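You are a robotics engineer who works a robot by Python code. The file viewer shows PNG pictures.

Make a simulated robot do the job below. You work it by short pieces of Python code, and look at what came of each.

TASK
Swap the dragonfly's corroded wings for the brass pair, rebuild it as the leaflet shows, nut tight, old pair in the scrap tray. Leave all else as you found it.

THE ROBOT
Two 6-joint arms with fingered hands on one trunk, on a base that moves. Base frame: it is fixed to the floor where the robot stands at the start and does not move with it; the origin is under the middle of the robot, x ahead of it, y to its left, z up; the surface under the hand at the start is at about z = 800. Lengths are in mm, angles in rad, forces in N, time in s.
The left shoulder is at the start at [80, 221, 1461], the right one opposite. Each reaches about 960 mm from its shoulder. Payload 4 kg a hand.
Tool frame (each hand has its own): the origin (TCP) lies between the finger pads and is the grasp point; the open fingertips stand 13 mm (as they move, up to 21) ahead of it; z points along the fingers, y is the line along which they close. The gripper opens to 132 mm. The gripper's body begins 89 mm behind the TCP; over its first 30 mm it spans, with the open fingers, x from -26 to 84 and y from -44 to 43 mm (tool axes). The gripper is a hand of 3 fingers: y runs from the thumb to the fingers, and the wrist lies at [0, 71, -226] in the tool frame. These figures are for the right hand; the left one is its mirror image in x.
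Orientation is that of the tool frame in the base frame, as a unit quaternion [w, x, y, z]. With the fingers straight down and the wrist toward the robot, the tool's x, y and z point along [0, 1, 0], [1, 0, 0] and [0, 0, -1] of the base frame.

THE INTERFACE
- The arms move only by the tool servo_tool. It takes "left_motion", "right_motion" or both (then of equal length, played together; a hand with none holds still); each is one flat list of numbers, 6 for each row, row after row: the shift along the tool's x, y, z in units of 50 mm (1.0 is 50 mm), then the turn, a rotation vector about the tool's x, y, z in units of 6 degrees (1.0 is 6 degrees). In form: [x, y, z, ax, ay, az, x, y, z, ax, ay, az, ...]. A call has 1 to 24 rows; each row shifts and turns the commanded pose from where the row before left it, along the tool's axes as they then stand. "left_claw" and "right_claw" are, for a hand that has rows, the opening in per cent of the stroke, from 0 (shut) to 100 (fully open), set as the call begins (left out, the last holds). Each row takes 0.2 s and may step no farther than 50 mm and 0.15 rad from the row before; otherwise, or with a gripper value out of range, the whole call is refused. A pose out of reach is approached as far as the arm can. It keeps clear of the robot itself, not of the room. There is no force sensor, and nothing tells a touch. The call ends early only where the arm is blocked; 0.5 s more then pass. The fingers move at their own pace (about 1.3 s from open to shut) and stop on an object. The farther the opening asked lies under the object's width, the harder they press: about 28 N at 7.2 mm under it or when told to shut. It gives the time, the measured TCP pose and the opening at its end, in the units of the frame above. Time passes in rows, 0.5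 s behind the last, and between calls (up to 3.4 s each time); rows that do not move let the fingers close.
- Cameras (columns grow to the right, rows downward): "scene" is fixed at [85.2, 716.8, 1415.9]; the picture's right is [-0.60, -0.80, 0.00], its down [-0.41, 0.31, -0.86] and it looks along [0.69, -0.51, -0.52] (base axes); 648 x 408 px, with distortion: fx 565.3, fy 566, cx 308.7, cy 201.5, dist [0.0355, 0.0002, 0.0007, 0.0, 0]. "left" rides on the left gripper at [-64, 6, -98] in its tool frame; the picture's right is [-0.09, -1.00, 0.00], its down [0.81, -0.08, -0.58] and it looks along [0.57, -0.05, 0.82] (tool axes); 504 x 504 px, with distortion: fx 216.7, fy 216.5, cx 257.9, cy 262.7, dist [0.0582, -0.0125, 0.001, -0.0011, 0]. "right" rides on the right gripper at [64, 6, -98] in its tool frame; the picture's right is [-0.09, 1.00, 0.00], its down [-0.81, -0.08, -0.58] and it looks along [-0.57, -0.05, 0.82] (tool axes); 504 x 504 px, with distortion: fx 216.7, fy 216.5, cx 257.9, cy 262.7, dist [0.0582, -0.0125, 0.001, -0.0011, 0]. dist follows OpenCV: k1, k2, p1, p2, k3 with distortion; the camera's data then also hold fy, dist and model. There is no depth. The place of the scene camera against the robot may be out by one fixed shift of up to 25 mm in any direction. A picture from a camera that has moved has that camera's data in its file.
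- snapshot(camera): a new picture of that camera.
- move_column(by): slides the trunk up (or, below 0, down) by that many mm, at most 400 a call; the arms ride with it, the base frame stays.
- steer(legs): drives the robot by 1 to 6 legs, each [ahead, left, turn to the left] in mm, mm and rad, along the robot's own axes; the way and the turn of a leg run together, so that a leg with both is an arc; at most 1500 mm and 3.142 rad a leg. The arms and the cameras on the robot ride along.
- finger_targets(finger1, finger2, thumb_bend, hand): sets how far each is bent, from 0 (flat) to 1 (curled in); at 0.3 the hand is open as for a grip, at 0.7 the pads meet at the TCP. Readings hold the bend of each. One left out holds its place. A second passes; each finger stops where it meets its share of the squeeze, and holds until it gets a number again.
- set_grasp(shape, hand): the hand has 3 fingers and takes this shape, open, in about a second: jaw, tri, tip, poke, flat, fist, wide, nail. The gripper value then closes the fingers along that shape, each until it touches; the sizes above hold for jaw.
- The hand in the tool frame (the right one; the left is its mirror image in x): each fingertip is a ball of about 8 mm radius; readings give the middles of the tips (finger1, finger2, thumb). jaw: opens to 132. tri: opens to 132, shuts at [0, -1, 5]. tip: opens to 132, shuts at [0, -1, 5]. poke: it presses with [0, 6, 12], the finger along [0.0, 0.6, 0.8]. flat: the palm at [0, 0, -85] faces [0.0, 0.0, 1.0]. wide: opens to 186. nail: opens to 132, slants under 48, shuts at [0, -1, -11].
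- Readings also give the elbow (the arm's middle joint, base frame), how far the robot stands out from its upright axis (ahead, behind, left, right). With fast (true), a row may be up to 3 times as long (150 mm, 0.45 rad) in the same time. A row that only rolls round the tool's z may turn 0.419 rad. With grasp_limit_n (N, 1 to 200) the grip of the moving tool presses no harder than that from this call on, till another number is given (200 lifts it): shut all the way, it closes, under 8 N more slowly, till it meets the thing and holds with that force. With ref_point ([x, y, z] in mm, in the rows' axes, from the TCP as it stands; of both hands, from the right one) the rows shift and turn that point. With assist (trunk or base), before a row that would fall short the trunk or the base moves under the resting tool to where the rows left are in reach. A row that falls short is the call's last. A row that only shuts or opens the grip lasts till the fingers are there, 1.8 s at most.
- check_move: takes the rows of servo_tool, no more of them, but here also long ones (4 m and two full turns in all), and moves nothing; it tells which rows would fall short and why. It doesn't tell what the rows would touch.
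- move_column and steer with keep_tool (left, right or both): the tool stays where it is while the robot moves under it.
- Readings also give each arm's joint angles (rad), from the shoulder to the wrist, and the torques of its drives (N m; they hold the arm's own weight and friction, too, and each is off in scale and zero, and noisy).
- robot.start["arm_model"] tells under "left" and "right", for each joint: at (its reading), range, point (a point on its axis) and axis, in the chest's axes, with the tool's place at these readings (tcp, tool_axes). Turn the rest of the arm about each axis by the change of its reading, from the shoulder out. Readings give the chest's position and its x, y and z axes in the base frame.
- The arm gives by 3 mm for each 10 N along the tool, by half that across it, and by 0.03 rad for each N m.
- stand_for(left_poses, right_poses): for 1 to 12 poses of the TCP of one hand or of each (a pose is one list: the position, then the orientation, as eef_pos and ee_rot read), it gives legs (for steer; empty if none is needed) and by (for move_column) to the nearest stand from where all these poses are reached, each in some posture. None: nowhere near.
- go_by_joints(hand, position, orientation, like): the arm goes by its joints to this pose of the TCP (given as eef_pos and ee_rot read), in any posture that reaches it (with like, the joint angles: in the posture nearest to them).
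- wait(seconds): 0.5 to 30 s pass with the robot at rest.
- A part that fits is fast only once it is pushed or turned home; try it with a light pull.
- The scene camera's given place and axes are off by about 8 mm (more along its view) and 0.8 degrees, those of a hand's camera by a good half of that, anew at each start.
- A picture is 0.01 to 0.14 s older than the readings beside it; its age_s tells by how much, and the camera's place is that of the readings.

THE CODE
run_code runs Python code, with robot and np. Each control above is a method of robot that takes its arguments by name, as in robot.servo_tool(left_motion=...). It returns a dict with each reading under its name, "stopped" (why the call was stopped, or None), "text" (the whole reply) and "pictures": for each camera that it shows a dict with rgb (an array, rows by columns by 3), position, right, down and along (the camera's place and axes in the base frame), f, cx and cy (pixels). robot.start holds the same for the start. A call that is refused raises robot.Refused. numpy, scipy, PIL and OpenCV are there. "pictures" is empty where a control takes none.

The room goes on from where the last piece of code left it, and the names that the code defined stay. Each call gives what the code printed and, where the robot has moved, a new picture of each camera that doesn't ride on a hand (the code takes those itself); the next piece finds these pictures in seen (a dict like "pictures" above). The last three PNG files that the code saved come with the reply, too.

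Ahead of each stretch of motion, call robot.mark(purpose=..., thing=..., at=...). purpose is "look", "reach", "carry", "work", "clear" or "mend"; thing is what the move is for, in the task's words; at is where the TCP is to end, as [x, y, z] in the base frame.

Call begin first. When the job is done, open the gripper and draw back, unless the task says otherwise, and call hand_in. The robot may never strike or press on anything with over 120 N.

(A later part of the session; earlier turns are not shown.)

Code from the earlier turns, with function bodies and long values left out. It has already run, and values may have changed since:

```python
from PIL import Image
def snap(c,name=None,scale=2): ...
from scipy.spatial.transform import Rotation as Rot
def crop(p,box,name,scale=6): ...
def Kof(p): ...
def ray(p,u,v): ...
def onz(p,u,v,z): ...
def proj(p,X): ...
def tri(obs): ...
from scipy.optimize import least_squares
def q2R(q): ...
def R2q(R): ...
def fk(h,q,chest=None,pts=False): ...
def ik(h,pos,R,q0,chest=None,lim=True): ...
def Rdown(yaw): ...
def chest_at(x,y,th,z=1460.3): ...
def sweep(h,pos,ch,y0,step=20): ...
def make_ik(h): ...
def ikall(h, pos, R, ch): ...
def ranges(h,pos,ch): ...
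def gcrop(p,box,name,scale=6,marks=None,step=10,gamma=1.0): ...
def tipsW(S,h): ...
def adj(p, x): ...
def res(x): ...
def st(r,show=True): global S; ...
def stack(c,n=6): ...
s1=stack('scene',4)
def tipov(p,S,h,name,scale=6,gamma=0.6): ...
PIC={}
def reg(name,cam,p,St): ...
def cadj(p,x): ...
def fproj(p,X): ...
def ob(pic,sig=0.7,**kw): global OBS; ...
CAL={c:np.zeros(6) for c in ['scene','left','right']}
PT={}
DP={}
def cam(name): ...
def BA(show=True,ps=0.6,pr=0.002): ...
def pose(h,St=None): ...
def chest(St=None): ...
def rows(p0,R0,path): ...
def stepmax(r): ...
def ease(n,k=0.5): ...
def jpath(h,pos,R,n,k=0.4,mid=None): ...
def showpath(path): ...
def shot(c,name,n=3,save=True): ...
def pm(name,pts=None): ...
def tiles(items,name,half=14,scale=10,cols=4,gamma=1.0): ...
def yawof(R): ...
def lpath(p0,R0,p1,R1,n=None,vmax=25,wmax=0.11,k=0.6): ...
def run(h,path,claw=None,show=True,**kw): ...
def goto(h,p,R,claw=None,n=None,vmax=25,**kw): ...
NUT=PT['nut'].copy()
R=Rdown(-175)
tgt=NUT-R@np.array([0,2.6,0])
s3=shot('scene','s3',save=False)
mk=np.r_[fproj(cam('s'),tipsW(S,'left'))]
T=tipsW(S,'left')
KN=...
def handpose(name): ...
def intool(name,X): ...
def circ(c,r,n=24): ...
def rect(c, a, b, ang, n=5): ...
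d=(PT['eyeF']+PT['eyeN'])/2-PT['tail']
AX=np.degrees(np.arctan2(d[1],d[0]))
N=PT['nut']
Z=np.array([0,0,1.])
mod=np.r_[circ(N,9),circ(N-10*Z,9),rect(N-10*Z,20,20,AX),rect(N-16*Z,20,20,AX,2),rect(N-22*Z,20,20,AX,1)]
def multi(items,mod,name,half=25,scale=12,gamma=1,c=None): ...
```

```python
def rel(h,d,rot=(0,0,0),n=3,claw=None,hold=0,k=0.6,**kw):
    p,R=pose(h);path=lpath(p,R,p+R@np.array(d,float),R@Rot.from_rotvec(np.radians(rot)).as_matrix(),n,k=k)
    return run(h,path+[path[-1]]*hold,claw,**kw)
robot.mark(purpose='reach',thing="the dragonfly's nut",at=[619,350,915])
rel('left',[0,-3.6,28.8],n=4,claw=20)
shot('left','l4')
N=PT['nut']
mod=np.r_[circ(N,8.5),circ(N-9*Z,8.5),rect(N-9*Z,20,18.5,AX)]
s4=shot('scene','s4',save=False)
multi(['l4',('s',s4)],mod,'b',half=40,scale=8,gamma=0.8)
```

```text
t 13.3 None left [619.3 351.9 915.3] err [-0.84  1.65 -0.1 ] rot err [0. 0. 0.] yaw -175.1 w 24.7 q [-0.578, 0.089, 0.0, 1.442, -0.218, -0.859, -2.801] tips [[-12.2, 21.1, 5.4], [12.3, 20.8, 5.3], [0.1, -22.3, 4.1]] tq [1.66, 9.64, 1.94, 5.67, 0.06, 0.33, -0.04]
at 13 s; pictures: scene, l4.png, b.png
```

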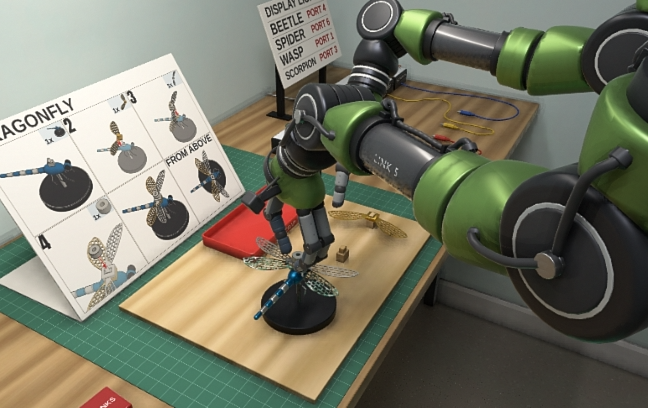

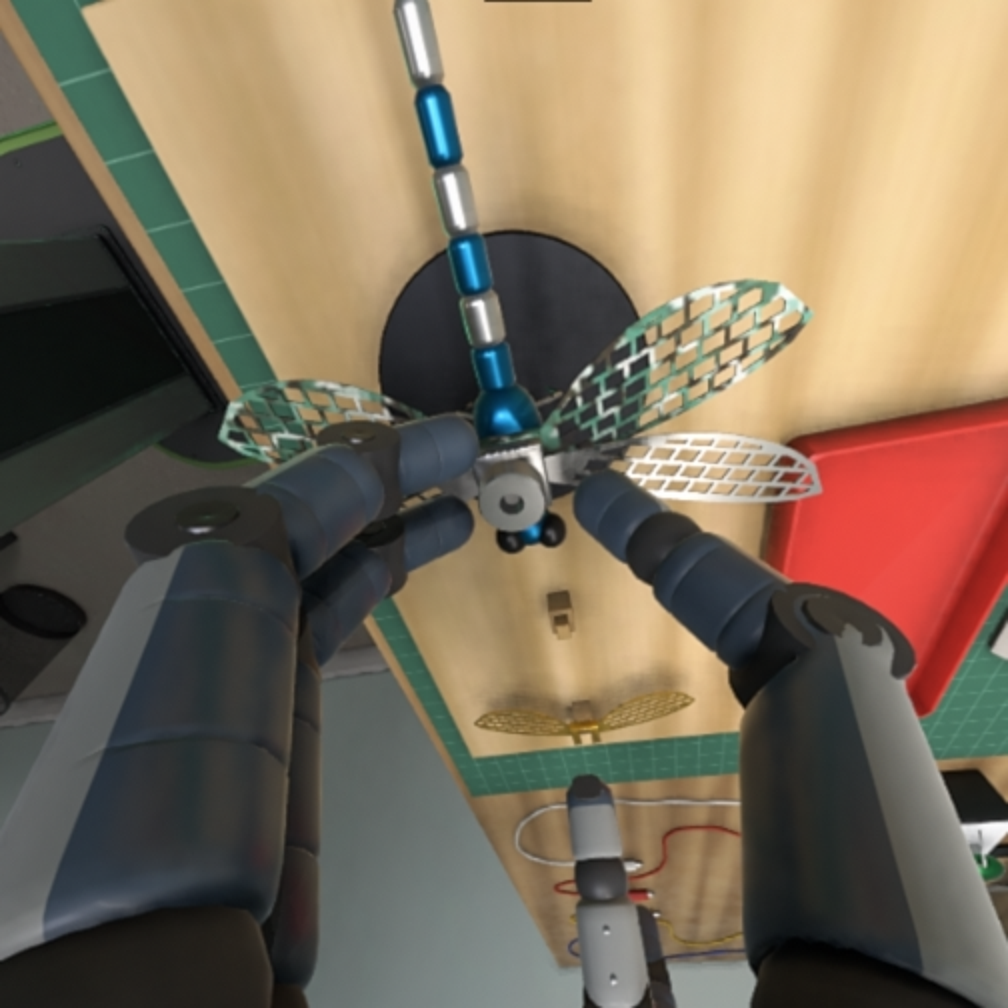

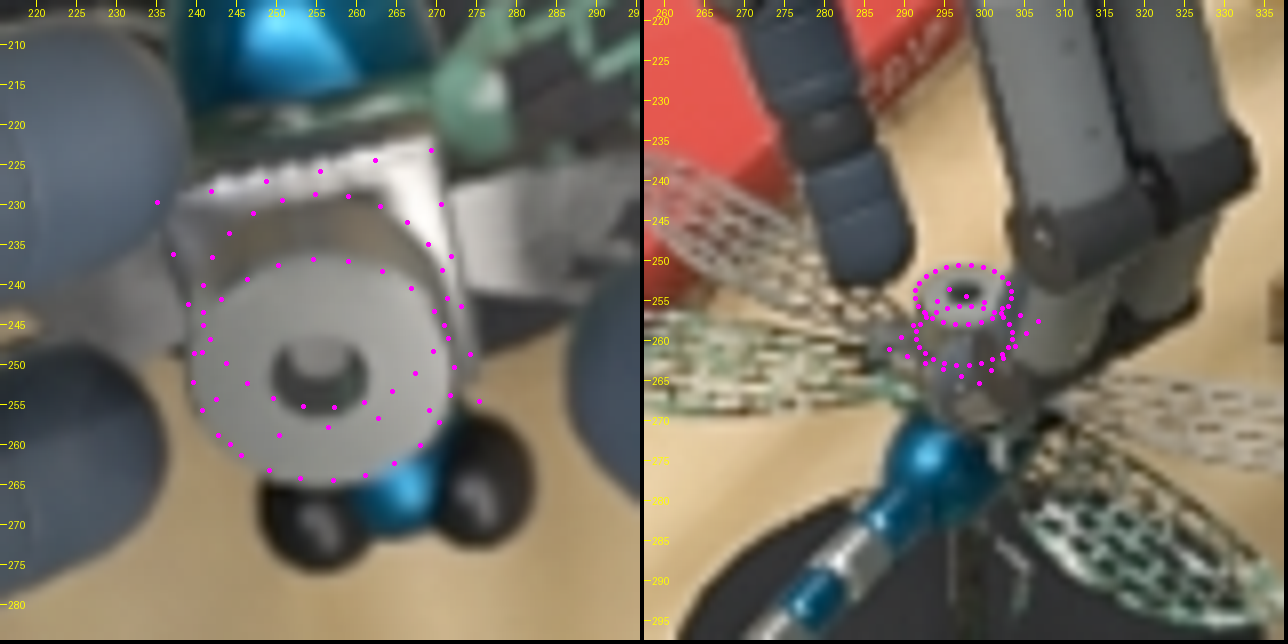

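```python
ob('l4',0.5,nut=(255.3,251,0.3),eyeN=(255.8,268.5),eyeF=(274.5,265))
def turnpath(h,deg,dz=0,off=(0,2.75,0),n=None,wmax=0.14,p0R0=None,k=0.15):
    p,R=p0R0 or pose(h);c=p+R@np.array(off,float)
    n=n or int(np.ceil(abs(np.radians(deg))/wmax*(1+k/2)))
    out=[]
    for t in ease(n,k):
        Q=Rot.from_euler('z',deg*t,degrees=True).as_matrix();out.append((c+Q@(p-c)+Z*dz*t,Q@R))
    return out
cp,cR=chest()
for dz in [0,8,16,24]:
    print(dz,ranges('left',[616.4,349.9,916],(cp+Z*dz,cR)),[np.round(ikall('left',np.array([616.4,349.9,916])-Rdown(y)@np.array([0,2.75,0]),Rdown(y),(cp+Z*dz,cR)),2).tolist() for y in (-5,)])
path=turnpath('left',335,n=24,k=0)
print(robot.check_move(left_motion=rows(*pose('left'),path))['text'])
```

```text
0 [[-180, -20], [5, 165]] [[]]
8 [[-180, 165]] [[[-0.53, 0.55, 0.0, 0.74, 0.02, -1.99, 0.03]]]
16 [[-180, 165]] [[[-0.53, 0.57, 0.0, 0.68, 0.02, -1.95, 0.03]]]
24 [[-180, 165]] [[[-0.53, 0.59, 0.0, 0.62, 0.02, -1.91, 0.03]]]
left hand would fall short: row 12, 13 (row 12: joint 5 at its end (1 is at the shoulder); short by 2.0 mm and 0.192 rad; another posture of the arm reaches the last pose; with assist the robot looks for a place from which the rows are in reach)
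left fingertips at the last pose, as now bent (base frame): [[605.0, 369.0, 909.0], [596.0, 347.0, 909.0], [641.0, 343.0, 910.0]]
at 13 s; pictures: scene
```

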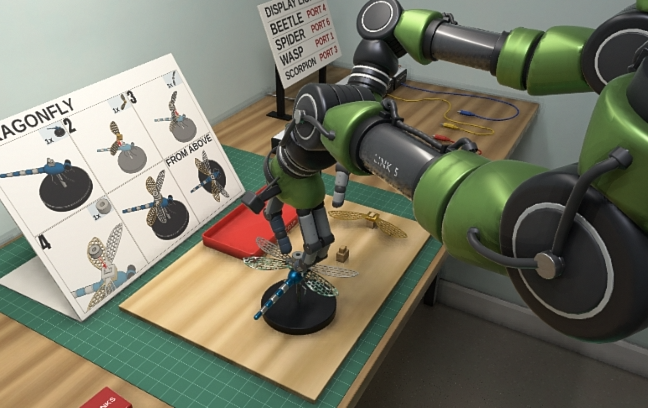

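```python
robot.mark(purpose='reach',thing="the dragonfly's nut",at=[619,350,915])
st(robot.move_column(by=22,keep_tool='left'))
print(S['trunk travel left (down, up)'])
shot('left','l5',save=False)
s4=shot('scene','s4',save=False)
multi(['l5',('s',s4)],mod,'b',half=40,scale=8,gamma=0.8)
path=turnpath('left',335,n=24,k=0,dz=3)
print(robot.check_move(left_motion=rows(*pose('left'),path))['text'])
```

```text
t 14.3 stopped None base [156.3, 175.2, 0.408] chest [159.1, 179.2, 1585.3]
left [618.9, 352.3, 913.4] yaw -175.1 z [-0.001, 0.001, -1.0] w 24.9 jaw q [-0.578, 0.099, 0.0, 1.365, -0.232, -0.794, -2.78]
right [696.6, 168.0, 958.7] yaw -66.8 z [-0.0, 0.002, -1.0] w 131.8 jaw q [0.183, 0.093, 0.0, 1.503, 0.693, -1.702, 1.45]
[-838.0, 2.0]
every row is in reach
left fingertips at the last pose, as now bent (base frame): [[604.0, 369.0, 912.0], [596.0, 347.0, 912.0], [641.0, 343.0, 912.0]]
at 14 s; pictures: scene, b.png
```

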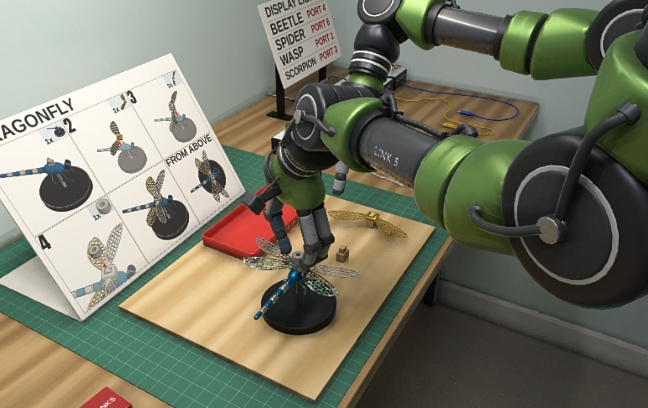

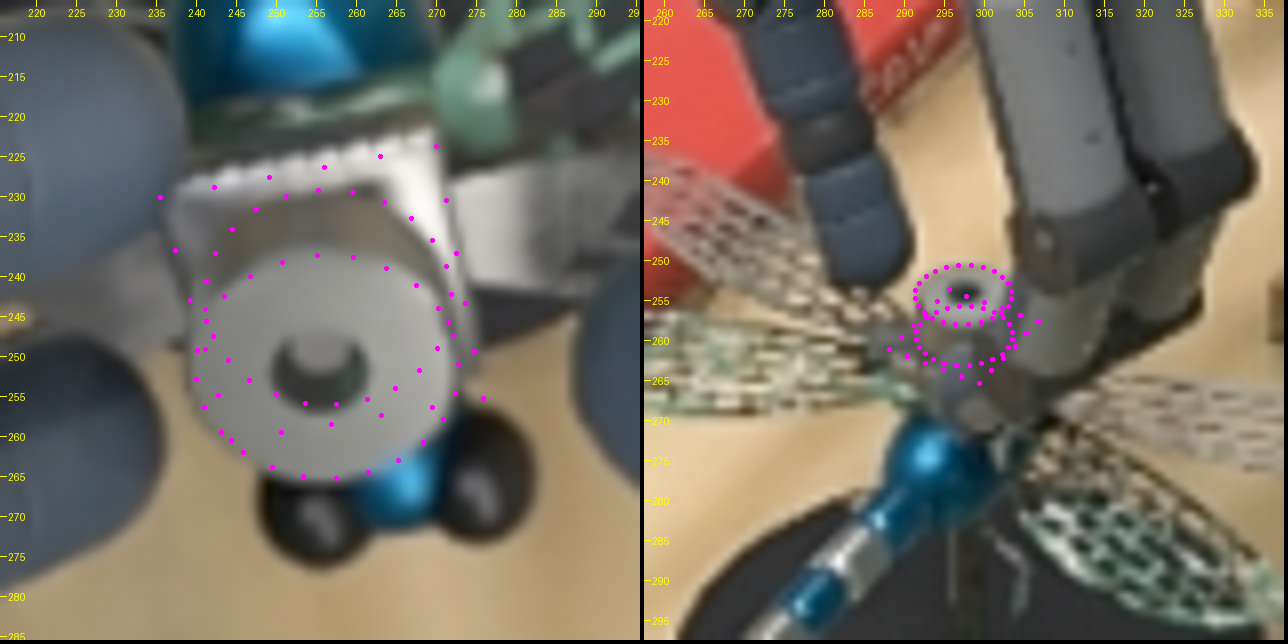

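```python
rel('left',[1.7,0.3,0],n=1,claw=0,hold=4,grasp_limit_n=20)
shot('left','l6',save=False)
s4=shot('scene','s4',save=False)
multi(['l6',('s',s4)],mod,'b',half=45,scale=7,gamma=0.8)
def diff(a,b,name,box=(235,228,365,340),scale=6):
    g=lambda p:np.array(Image.fromarray(p['rgb']).convert('L'))
    gcrop({'rgb':np.stack([g(a),g(b),g(b)],2)},box,name,scale)
diff(s1,s4,'c')
```

```text
t 15.9 None left [618.6 351.9 913.5] err [-0.15  1.32  0.1 ] rot err [-0.01  0.32  0.08] yaw -175.0 w 6.2 q [-0.579, 0.103, 0.0, 1.363, -0.23, -0.801, -2.782] tips [[-12.1, 12.2, 5.4], [13.1, 12.3, 6.7], [-0.5, -12.3, 4.2]] tq [0.76, 10.2, 1.89, 6.26, 0.64, 0.72, 0.1]
at 16 s; pictures: scene, b.png, c.png
```

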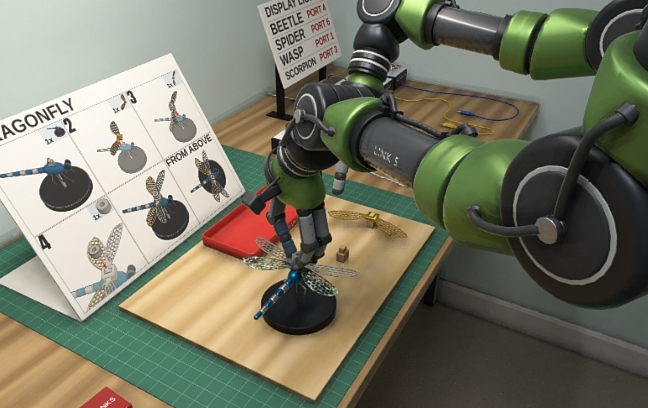

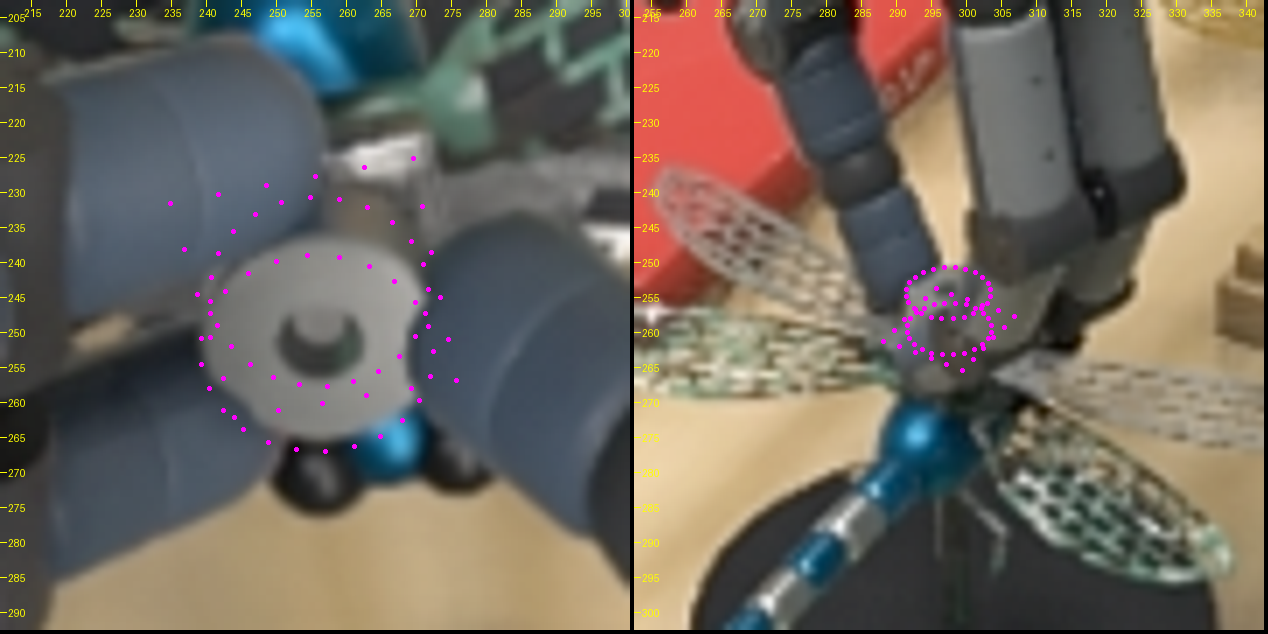

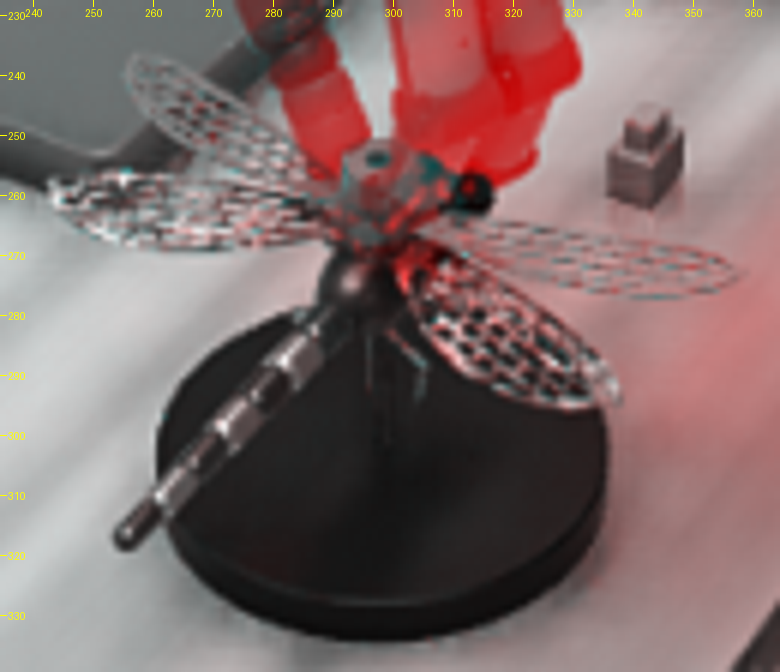

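```python
robot.mark(purpose='work',thing="the dragonfly's nut",at=[619,351,915])
p,R=pose('left')
path=turnpath('left',20,n=4,k=0.5)
path=[(a-R@np.array([1.0,0,0])*(i+1)/4,b) for i,(a,b) in enumerate(path)]
run('left',path)
shot('left','l7')
s4=shot('scene','s4',save=False)
diff(s1,s4,'c')
```

```text
t 17.2 None left [617.9 353.2 914.5] err [-0.36 -0.62  1.  ] rot err [-0.16  0.29 -0.44] yaw -155.4 w 5.4 q [-0.623, 0.131, 0.0, 1.33, -0.49, -0.942, -2.314] tips [[-12.3, 7.8, 5.0], [12.2, 14.1, 6.7], [-0.5, -12.3, 4.2]] tq [-0.22, 10.96, 1.87, 4.92, 0.59, 0.8, 0.51]
at 17 s; pictures: scene, l7.png, c.png
```

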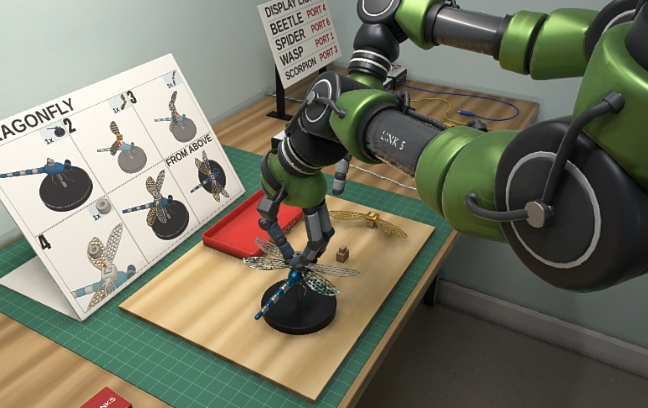

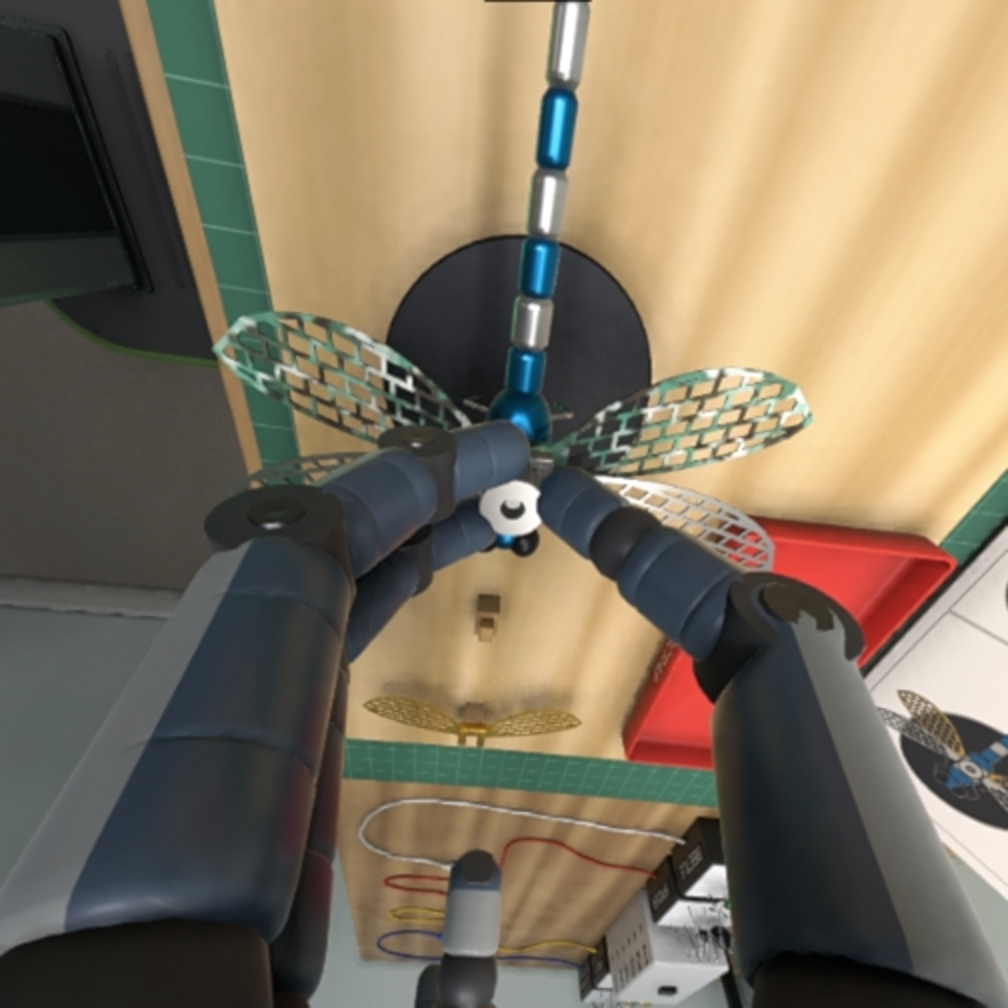

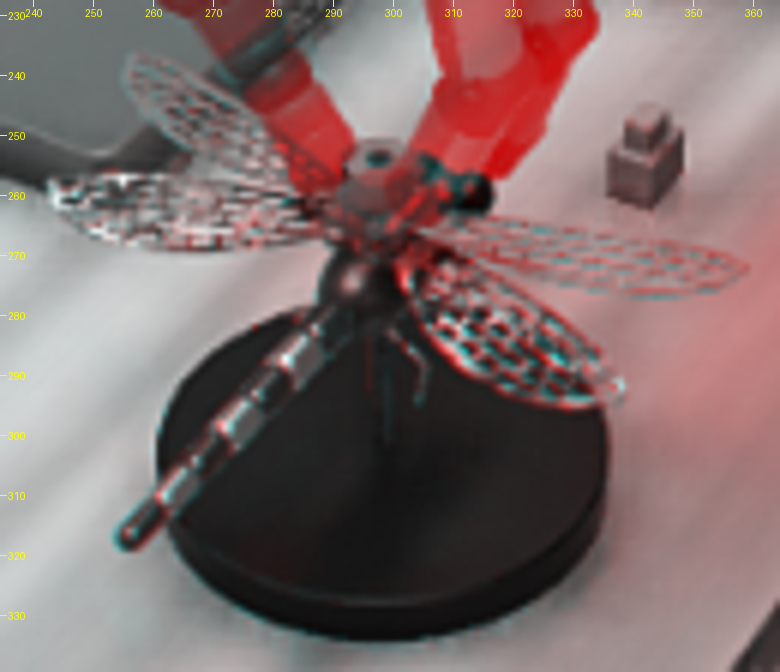

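```python
def nutfit(St=None,h='left'):
    T=np.array((St or S)[h+'_fingertips'])[:,:2];A=2*(T[1:]-T[0]);b=(T[1:]**2).sum(1)-(T[0]**2).sum();c=np.linalg.solve(A,b);return c,np.linalg.norm(T[0]-c)
p,R=pose('left')
p1=p+R@np.array([1.8,0,0])
path=[(p1,R),(p1,R)]+turnpath('left',70,dz=0.2,p0R0=(p1,R),k=0.3)
run('left',path,claw=3,grasp_limit_n=200)
print(nutfit())
shot('left','l8')
s4=shot('scene','s4',save=False)
diff(s1,s4,'c')
multi(['l8',('s',s4)],mod,'b',half=45,scale=7,gamma=0.8)
```

```text
t 20.2 None left [615.9 351.6 914.2] err [-0.03 -1.56 -0.5 ] rot err [ 0.29 -0.26  0.11] yaw -85.3 w 5.4 q [-0.679, 0.356, 0.0, 1.021, -0.644, -1.632, -1.173] tips [[-12.0, 7.2, 3.8], [11.3, 15.4, 7.3], [-0.9, -11.4, 4.7]] tq [3.11, 12.2, 2.02, 5.22, -0.81, 0.01, 0.27]
(array([2.49, 3.23]), np.float64(15.021496911369905))
at 20 s; pictures: scene, l8.png, c.png, b.png
```

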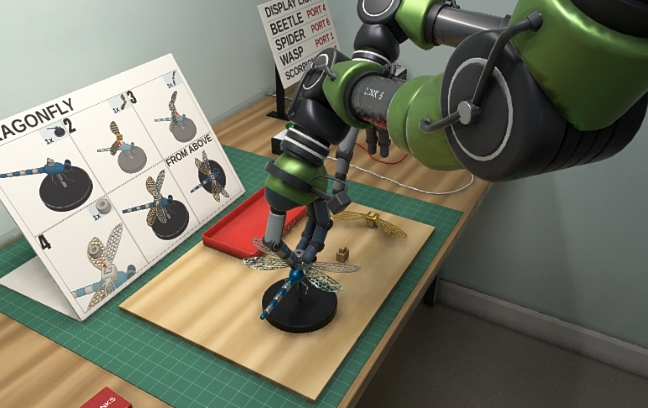

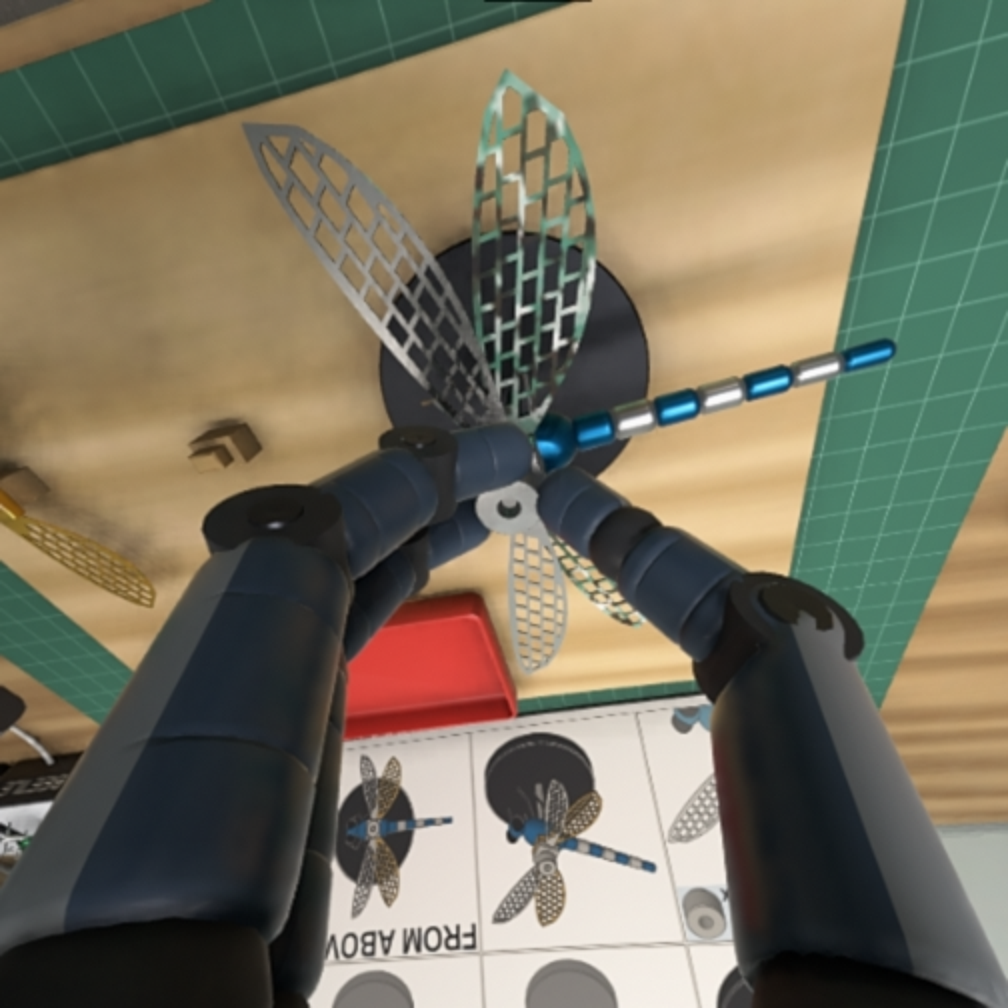

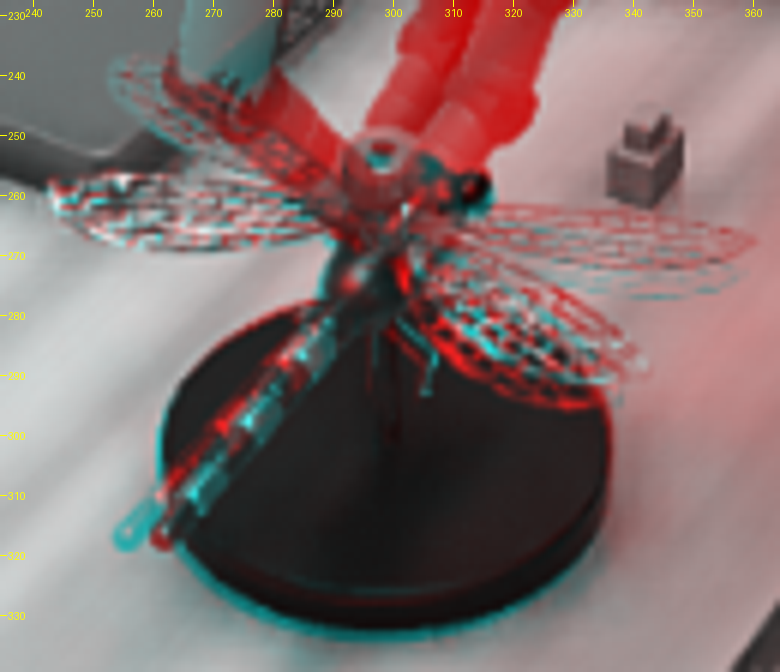

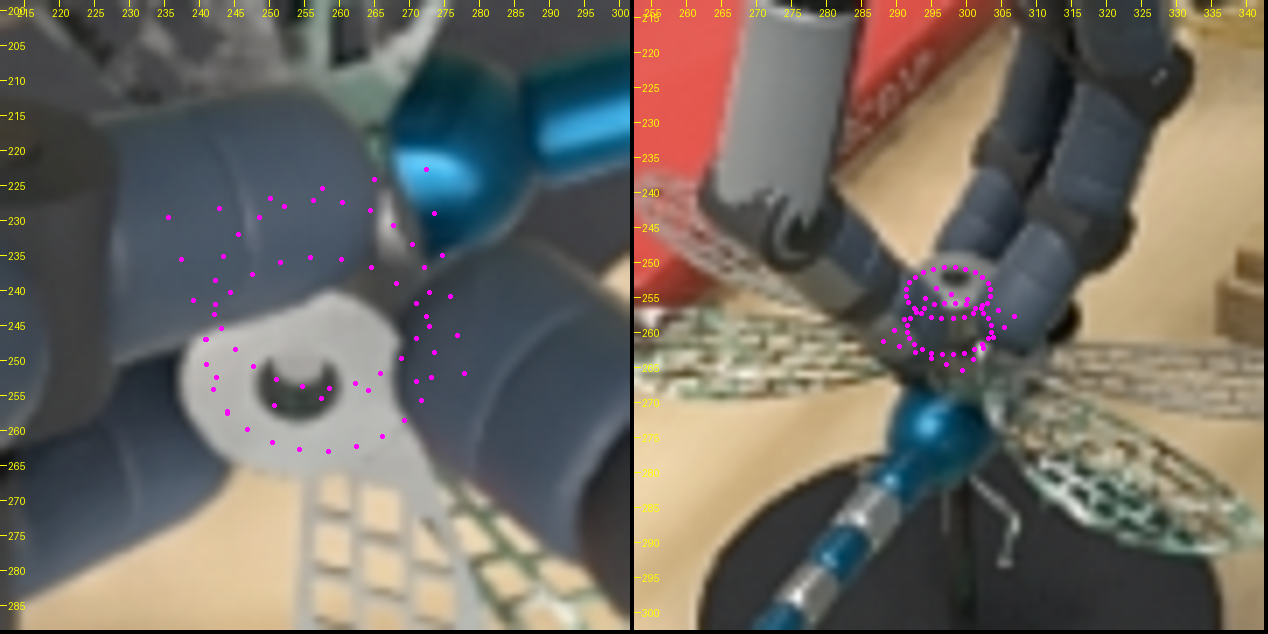

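```python
def zoomset(items,name,half=20,scale=14):
    ims=[]
    for n,c in items:
        p=PIC[n]['p'] if isinstance(n,str) else n
        a=p['rgb'][c[1]-half:c[1]+half,c[0]-half:c[0]+half].astype(float)
        a=(a-a.min())/(a.max()-a.min())*255
        ims.append(Image.fromarray(a.astype(np.uint8)).resize((2*half*scale,)*2,Image.BICUBIC))
    w=ims[0].width+4;k=min(len(ims),2 if w>400 else 4);W=Image.new('RGB',(w*k,w*((len(ims)+k-1)//k)))
    for i,im in enumerate(ims): W.paste(im,(w*(i%k),w*(i//k)))
    W.save(name+'.png')
zoomset([('l5',(255,251)),('l6',(256,251)),('l7',(256,254)),('l8',(254,253))],'a')
from scipy.ndimage import gaussian_filter
def studfit(n,c,h=9):
    g=PIC[n]['p']['rgb'][c[1]-h:c[1]+h+1,c[0]-h:c[0]+h+1].astype(float).mean(2)
    k=6;yy,xx=np.mgrid[0:(2*h+1)*k,0:(2*h+1)*k];xx=(xx+.5)/k-.5-h;yy=(yy+.5)/k-.5-h
    sg=lambda d:1/(1+np.exp(np.clip(d*12,-50,50)))
    def m(x):
        u,v,r,du,dv,rs,a,b,cc,bl=x
        hole=sg(np.hypot(xx-u,(yy-v)/.85)-r);stud=sg(np.hypot(xx-u-du,(yy-v-dv)/.85)-rs)*hole
        im=a*(1-hole)+b*(hole-stud)+cc*stud
        return gaussian_filter(im,abs(bl)*k).reshape(2*h+1,k,2*h+1,k).mean((1,3))
    o=least_squares(lambda x:(m(x)-g).ravel(),[0,0,6,0,-3,4,g.max(),g.min(),g.max(),0.7])
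    return o.x[:6]+[c[0],c[1],0,0,0,0],np.std(o.fun)
for n,c in [('l4',(255,251)),('l5',(255,251)),('l6',(256,251)),('l7',(256,254)),('l8',(254,253))]: print(n,studfit(n,c))
gcrop(s4,(280,235,320,275),'b',20,step=5)
```

```text
l4 (array([255.24, 251.58,   6.15,   0.18,  -3.01,   3.67]), np.float64(9.670007722176416))
l5 (array([255.27, 251.99,   6.14,   0.29,  -3.07,   3.69]), np.float64(9.41090474263817))
l6 (array([256.01, 251.49,   6.17,   0.25,  -3.05,   3.72]), np.float64(10.157090029385053))
l7 (array([255.64, 254.04,   6.07,   0.49,  -3.37,   3.91]), np.float64(19.945933966239554))
l8 (array([254.1 , 253.61,   6.01,   0.17,  -3.43,   3.74]), np.float64(9.559837509693137))
at 20 s; pictures: a.png, b.png
```

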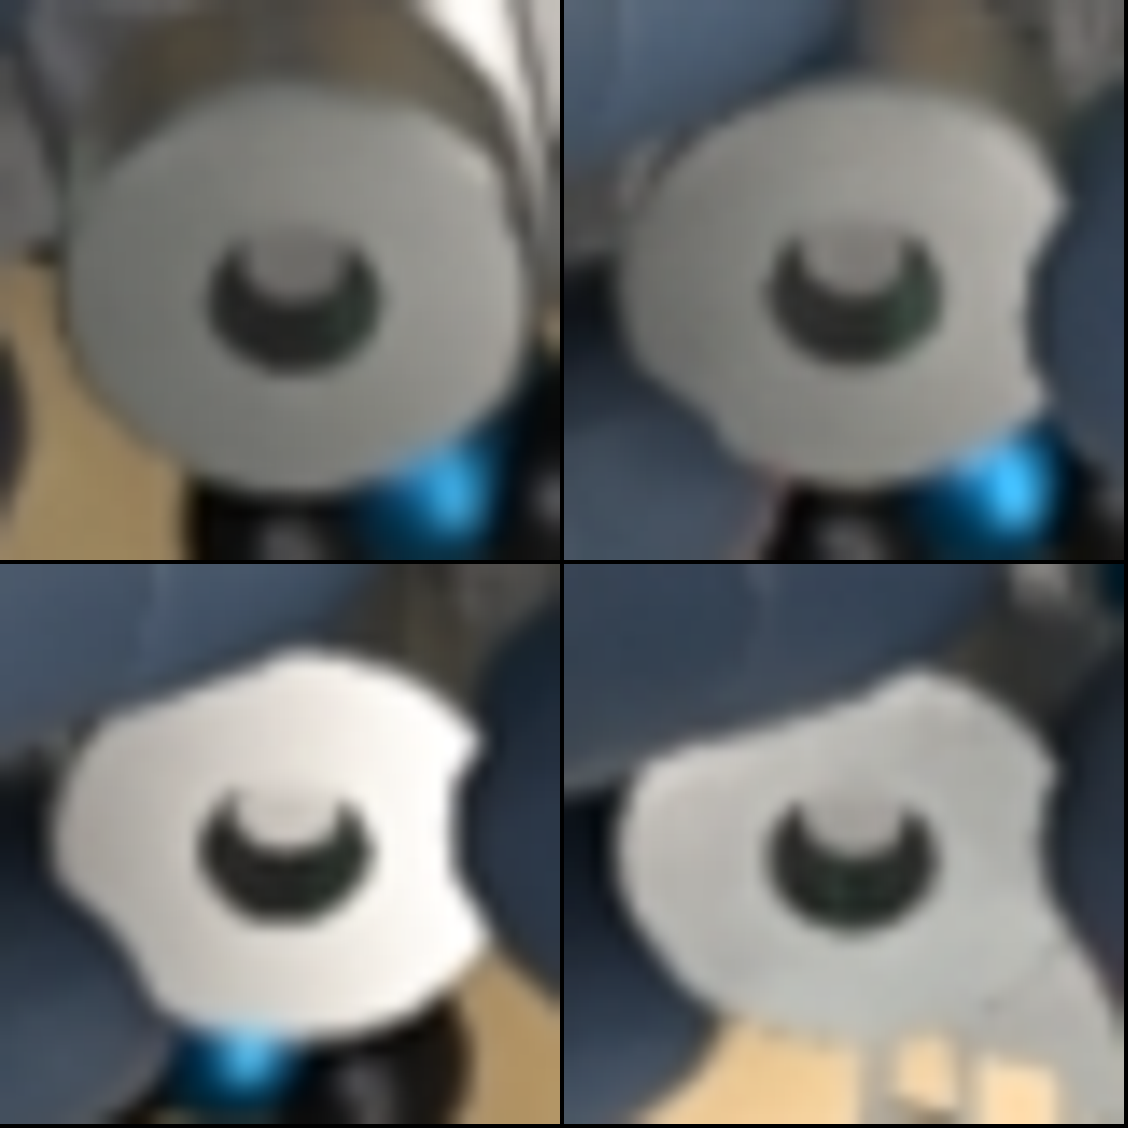

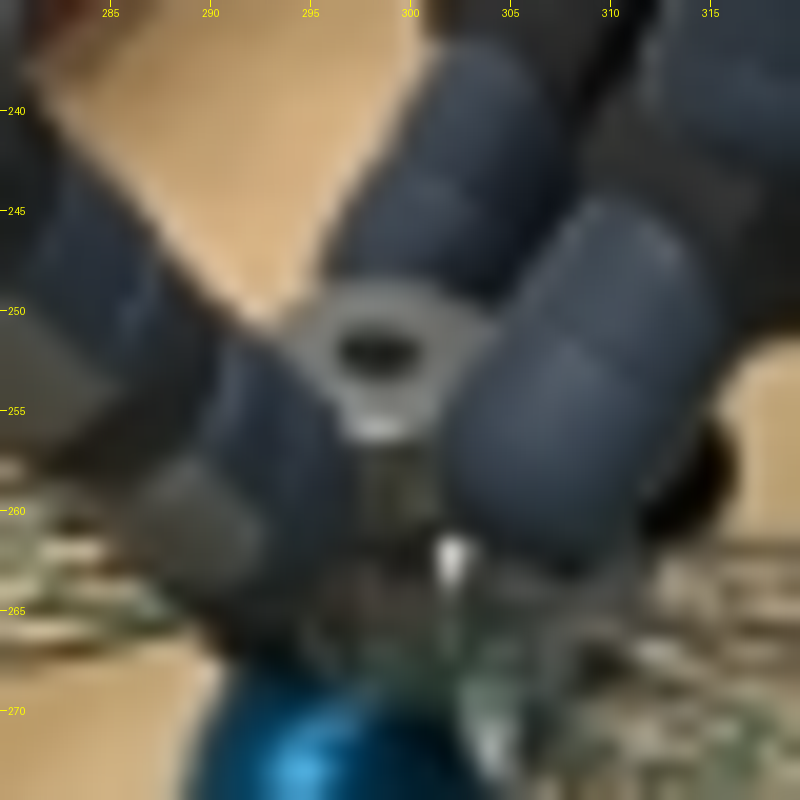

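```python
path=turnpath('left',165,dz=0.6,off=(2.4,3.1,0),n=22,k=0.15);print(stepmax(rows(*pose('left'),path)))
run('left',path)
print(nutfit())
shot('left','l9')
s5=shot('scene','s4',save=False)
diff(s4,s5,'c')
print(studfit('l9',(254,253)))
```

```text
(np.float64(0.5516614430221427), np.float64(0.14063603476813805))
t 25.3 None left [623.3 343.8 915. ] err [ 2.95 -1.43  0.2 ] rot err [ 0.2  -0.07  0.2 ] yaw 79.9 w 5.7 q [-0.417, 0.344, 0.0, 1.04, 0.674, -1.532, 1.321] tips [[-11.8, 5.7, 3.8], [11.3, 15.4, 7.3], [-0.9, -11.4, 4.7]] tq [1.81, 9.83, 1.59, 3.29, 0.49, -1.51, 0.27]
(array([2.9 , 3.05]), np.float64(14.93827611316663))
(array([254.  , 255.51,   6.01,   0.33,  -4.1 ,   3.83]), np.float64(18.94542644036004))
at 25 s; pictures: scene, l9.png, c.png
```

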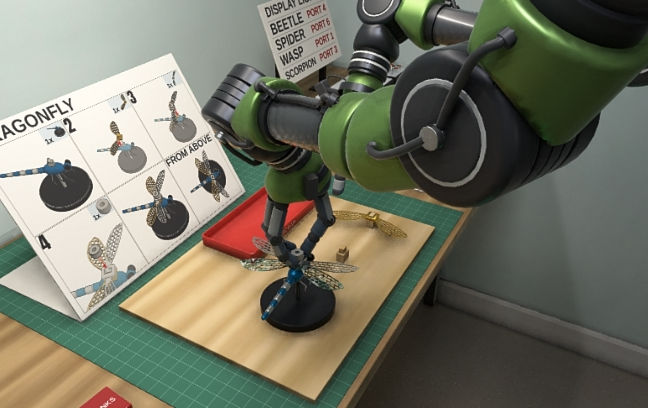

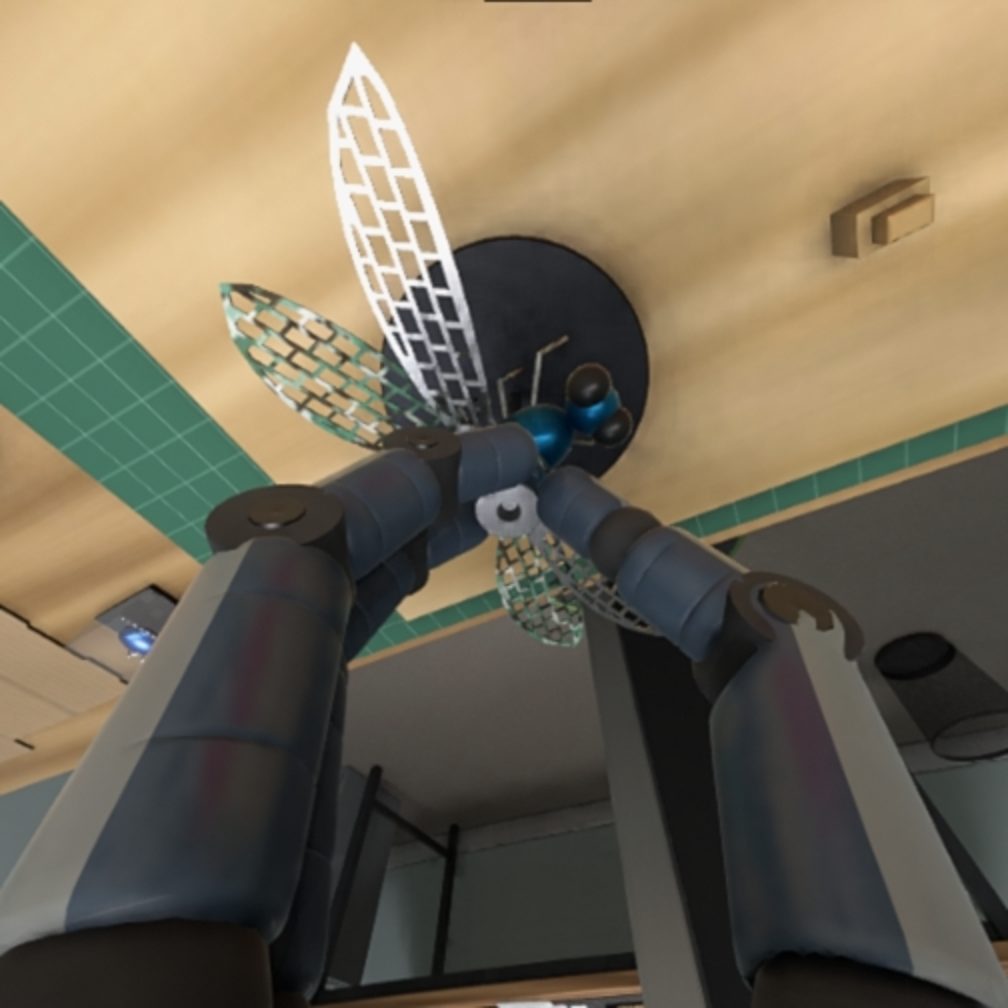

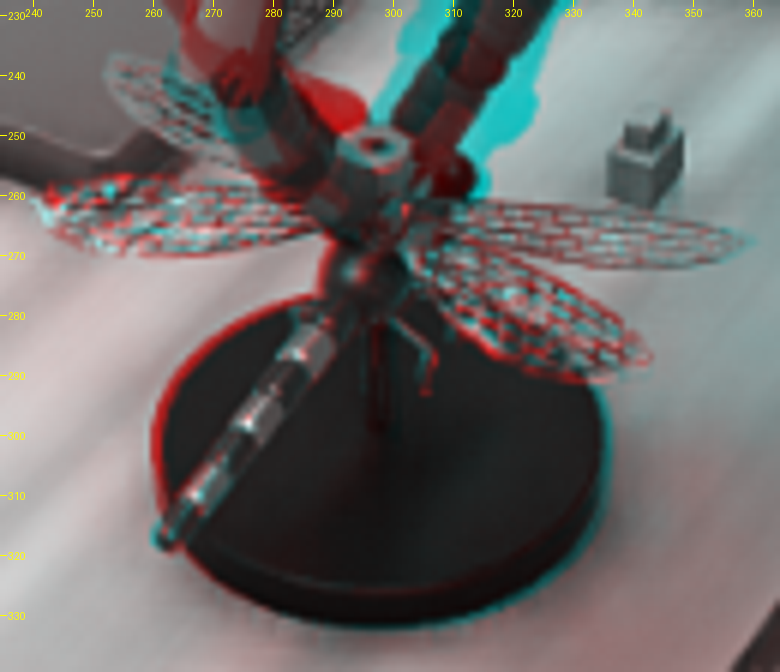

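```python
path=turnpath('left',80,dz=0.4,off=(2.8,3.1,0),n=11,k=0.15)
run('left',path)
print(nutfit())
shot('left','l10')
s6=shot('scene','s4',save=False)
diff(s5,s6,'c')
print(studfit('l10',(254,255)))
zoomset([('l9',(254,255)),('l10',(254,255)),(s5,(298,258)),(s6,(298,258))],'a',half=25,scale=11)
```

```text
t 28.2 None left [624.8 351.4 916.3] err [-0.16  2.49  0.9 ] rot err [-0.21 -0.09 -0.1 ] yaw 159.8 w 5.4 q [-0.503, 0.119, 0.0, 1.349, 0.236, -0.806, 2.777] tips [[-11.8, 5.7, 3.8], [11.3, 15.4, 7.3], [0.8, -12.0, 4.1]] tq [0.13, 8.85, 2.23, 4.5, 0.34, -0.43, 0.0]
(array([2.97, 2.88]), np.float64(15.037513952792015))
(array([254.3 , 255.35,   5.96,  -8.59,  -5.69,   9.82]), np.float64(6.02907121285377))
at 28 s; pictures: scene, l10.png, c.png, a.png
```

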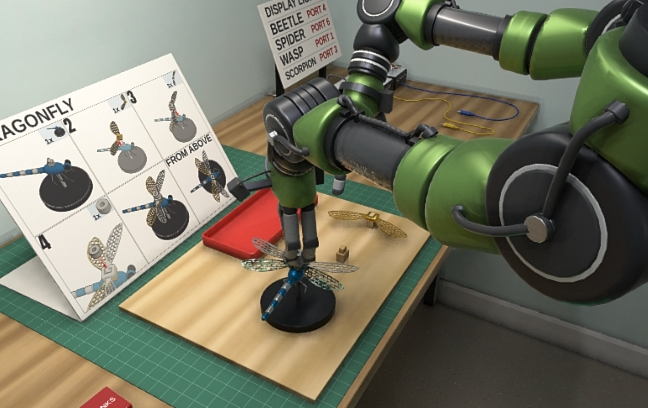

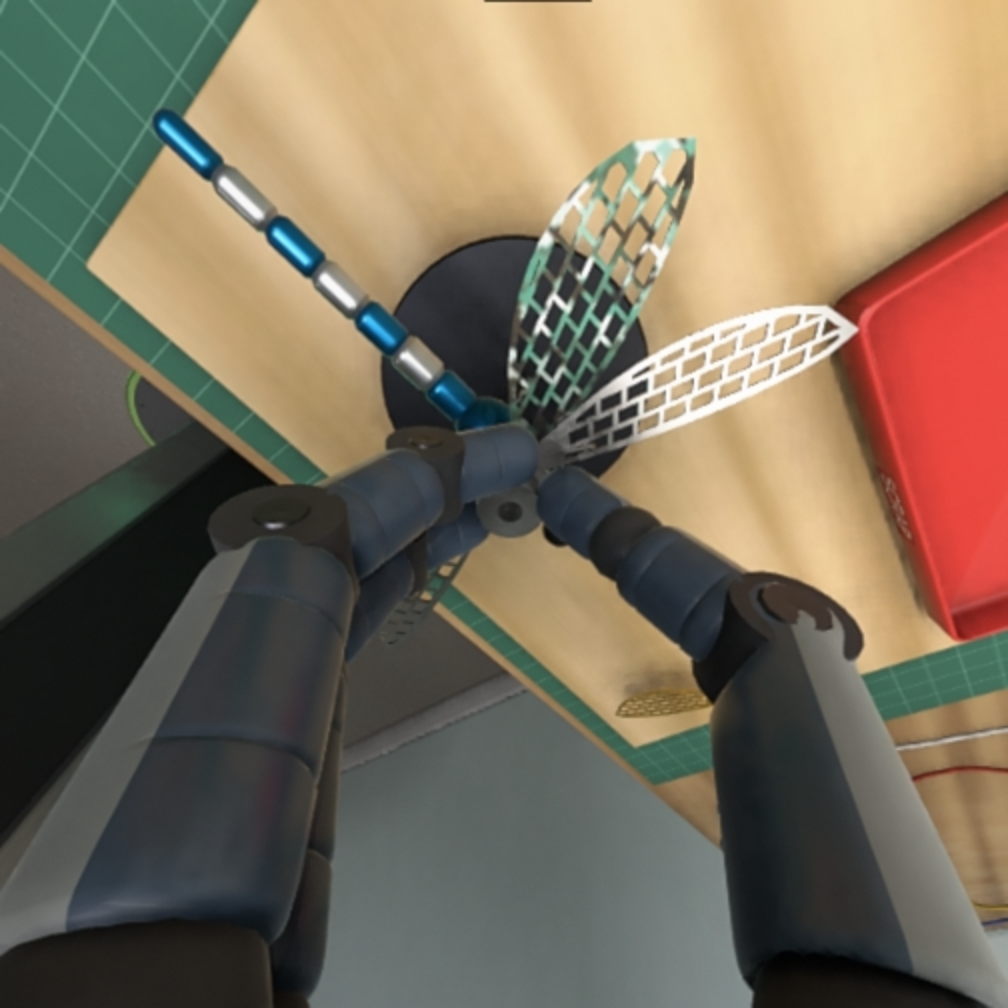

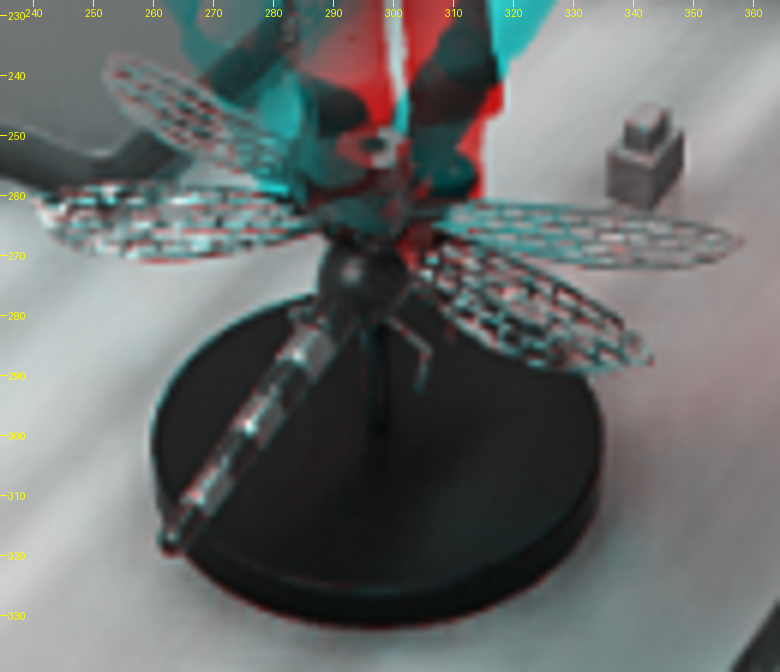

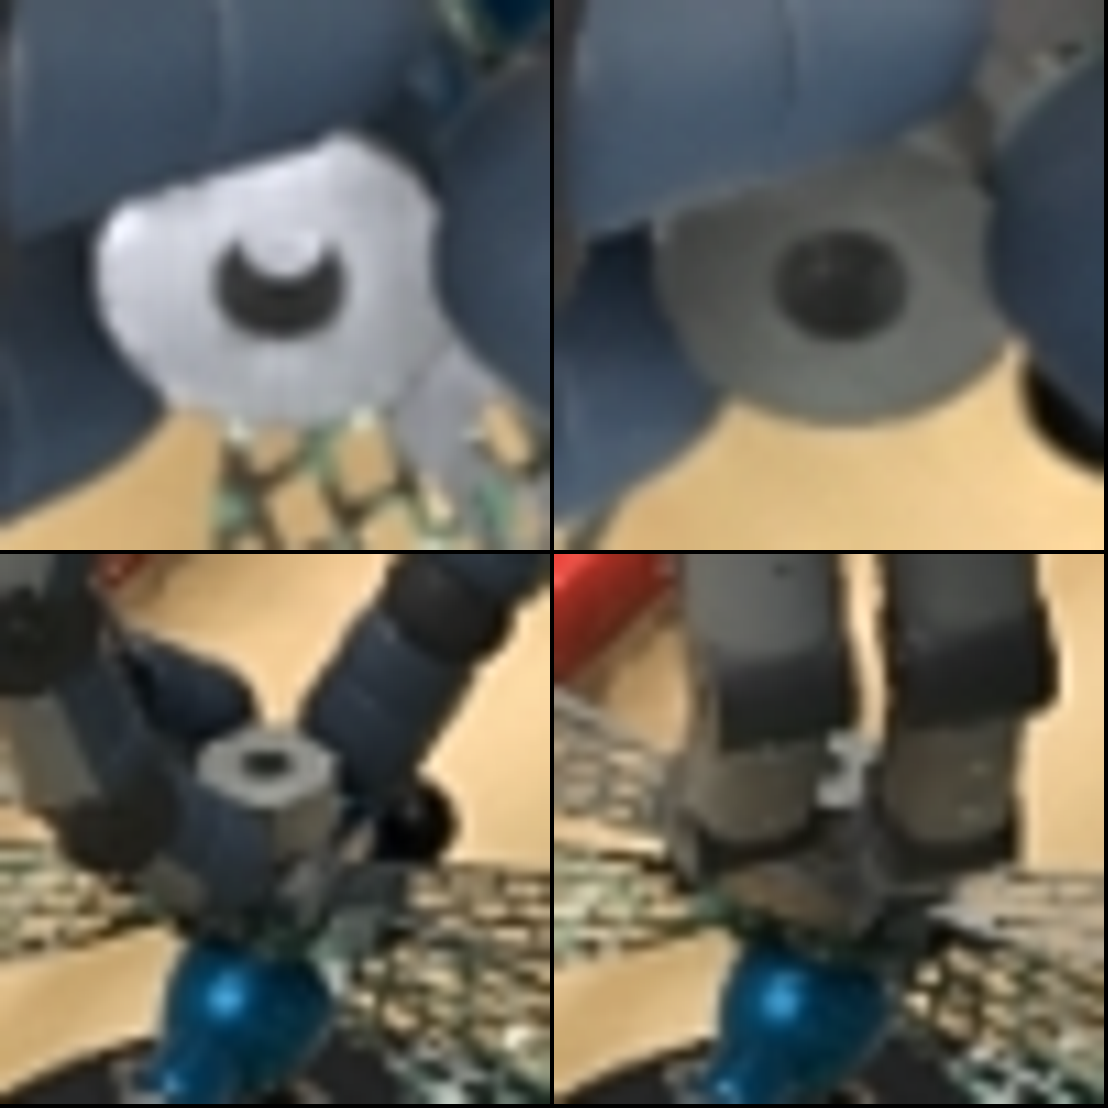

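```python
p=stack('left',10);PIC['l10']['p']['rgb']=p['rgb']
zoomset([('l10',(254,255)),('l9',(254,255))],'a',half=8,scale=35)
gcrop(s6,(235,228,365,340),'b',9)
gcrop(PIC['l10']['p'],(30,40,440,290),'c',3,step=20)
print(tipsW(S,'left'))
```

```text
[[623.49 364.43 912.48]
 [606.37 346.1  909.21]
 [635.74 346.49 912.1 ]]
at 28 s; pictures: a.png, b.png, c.png
```

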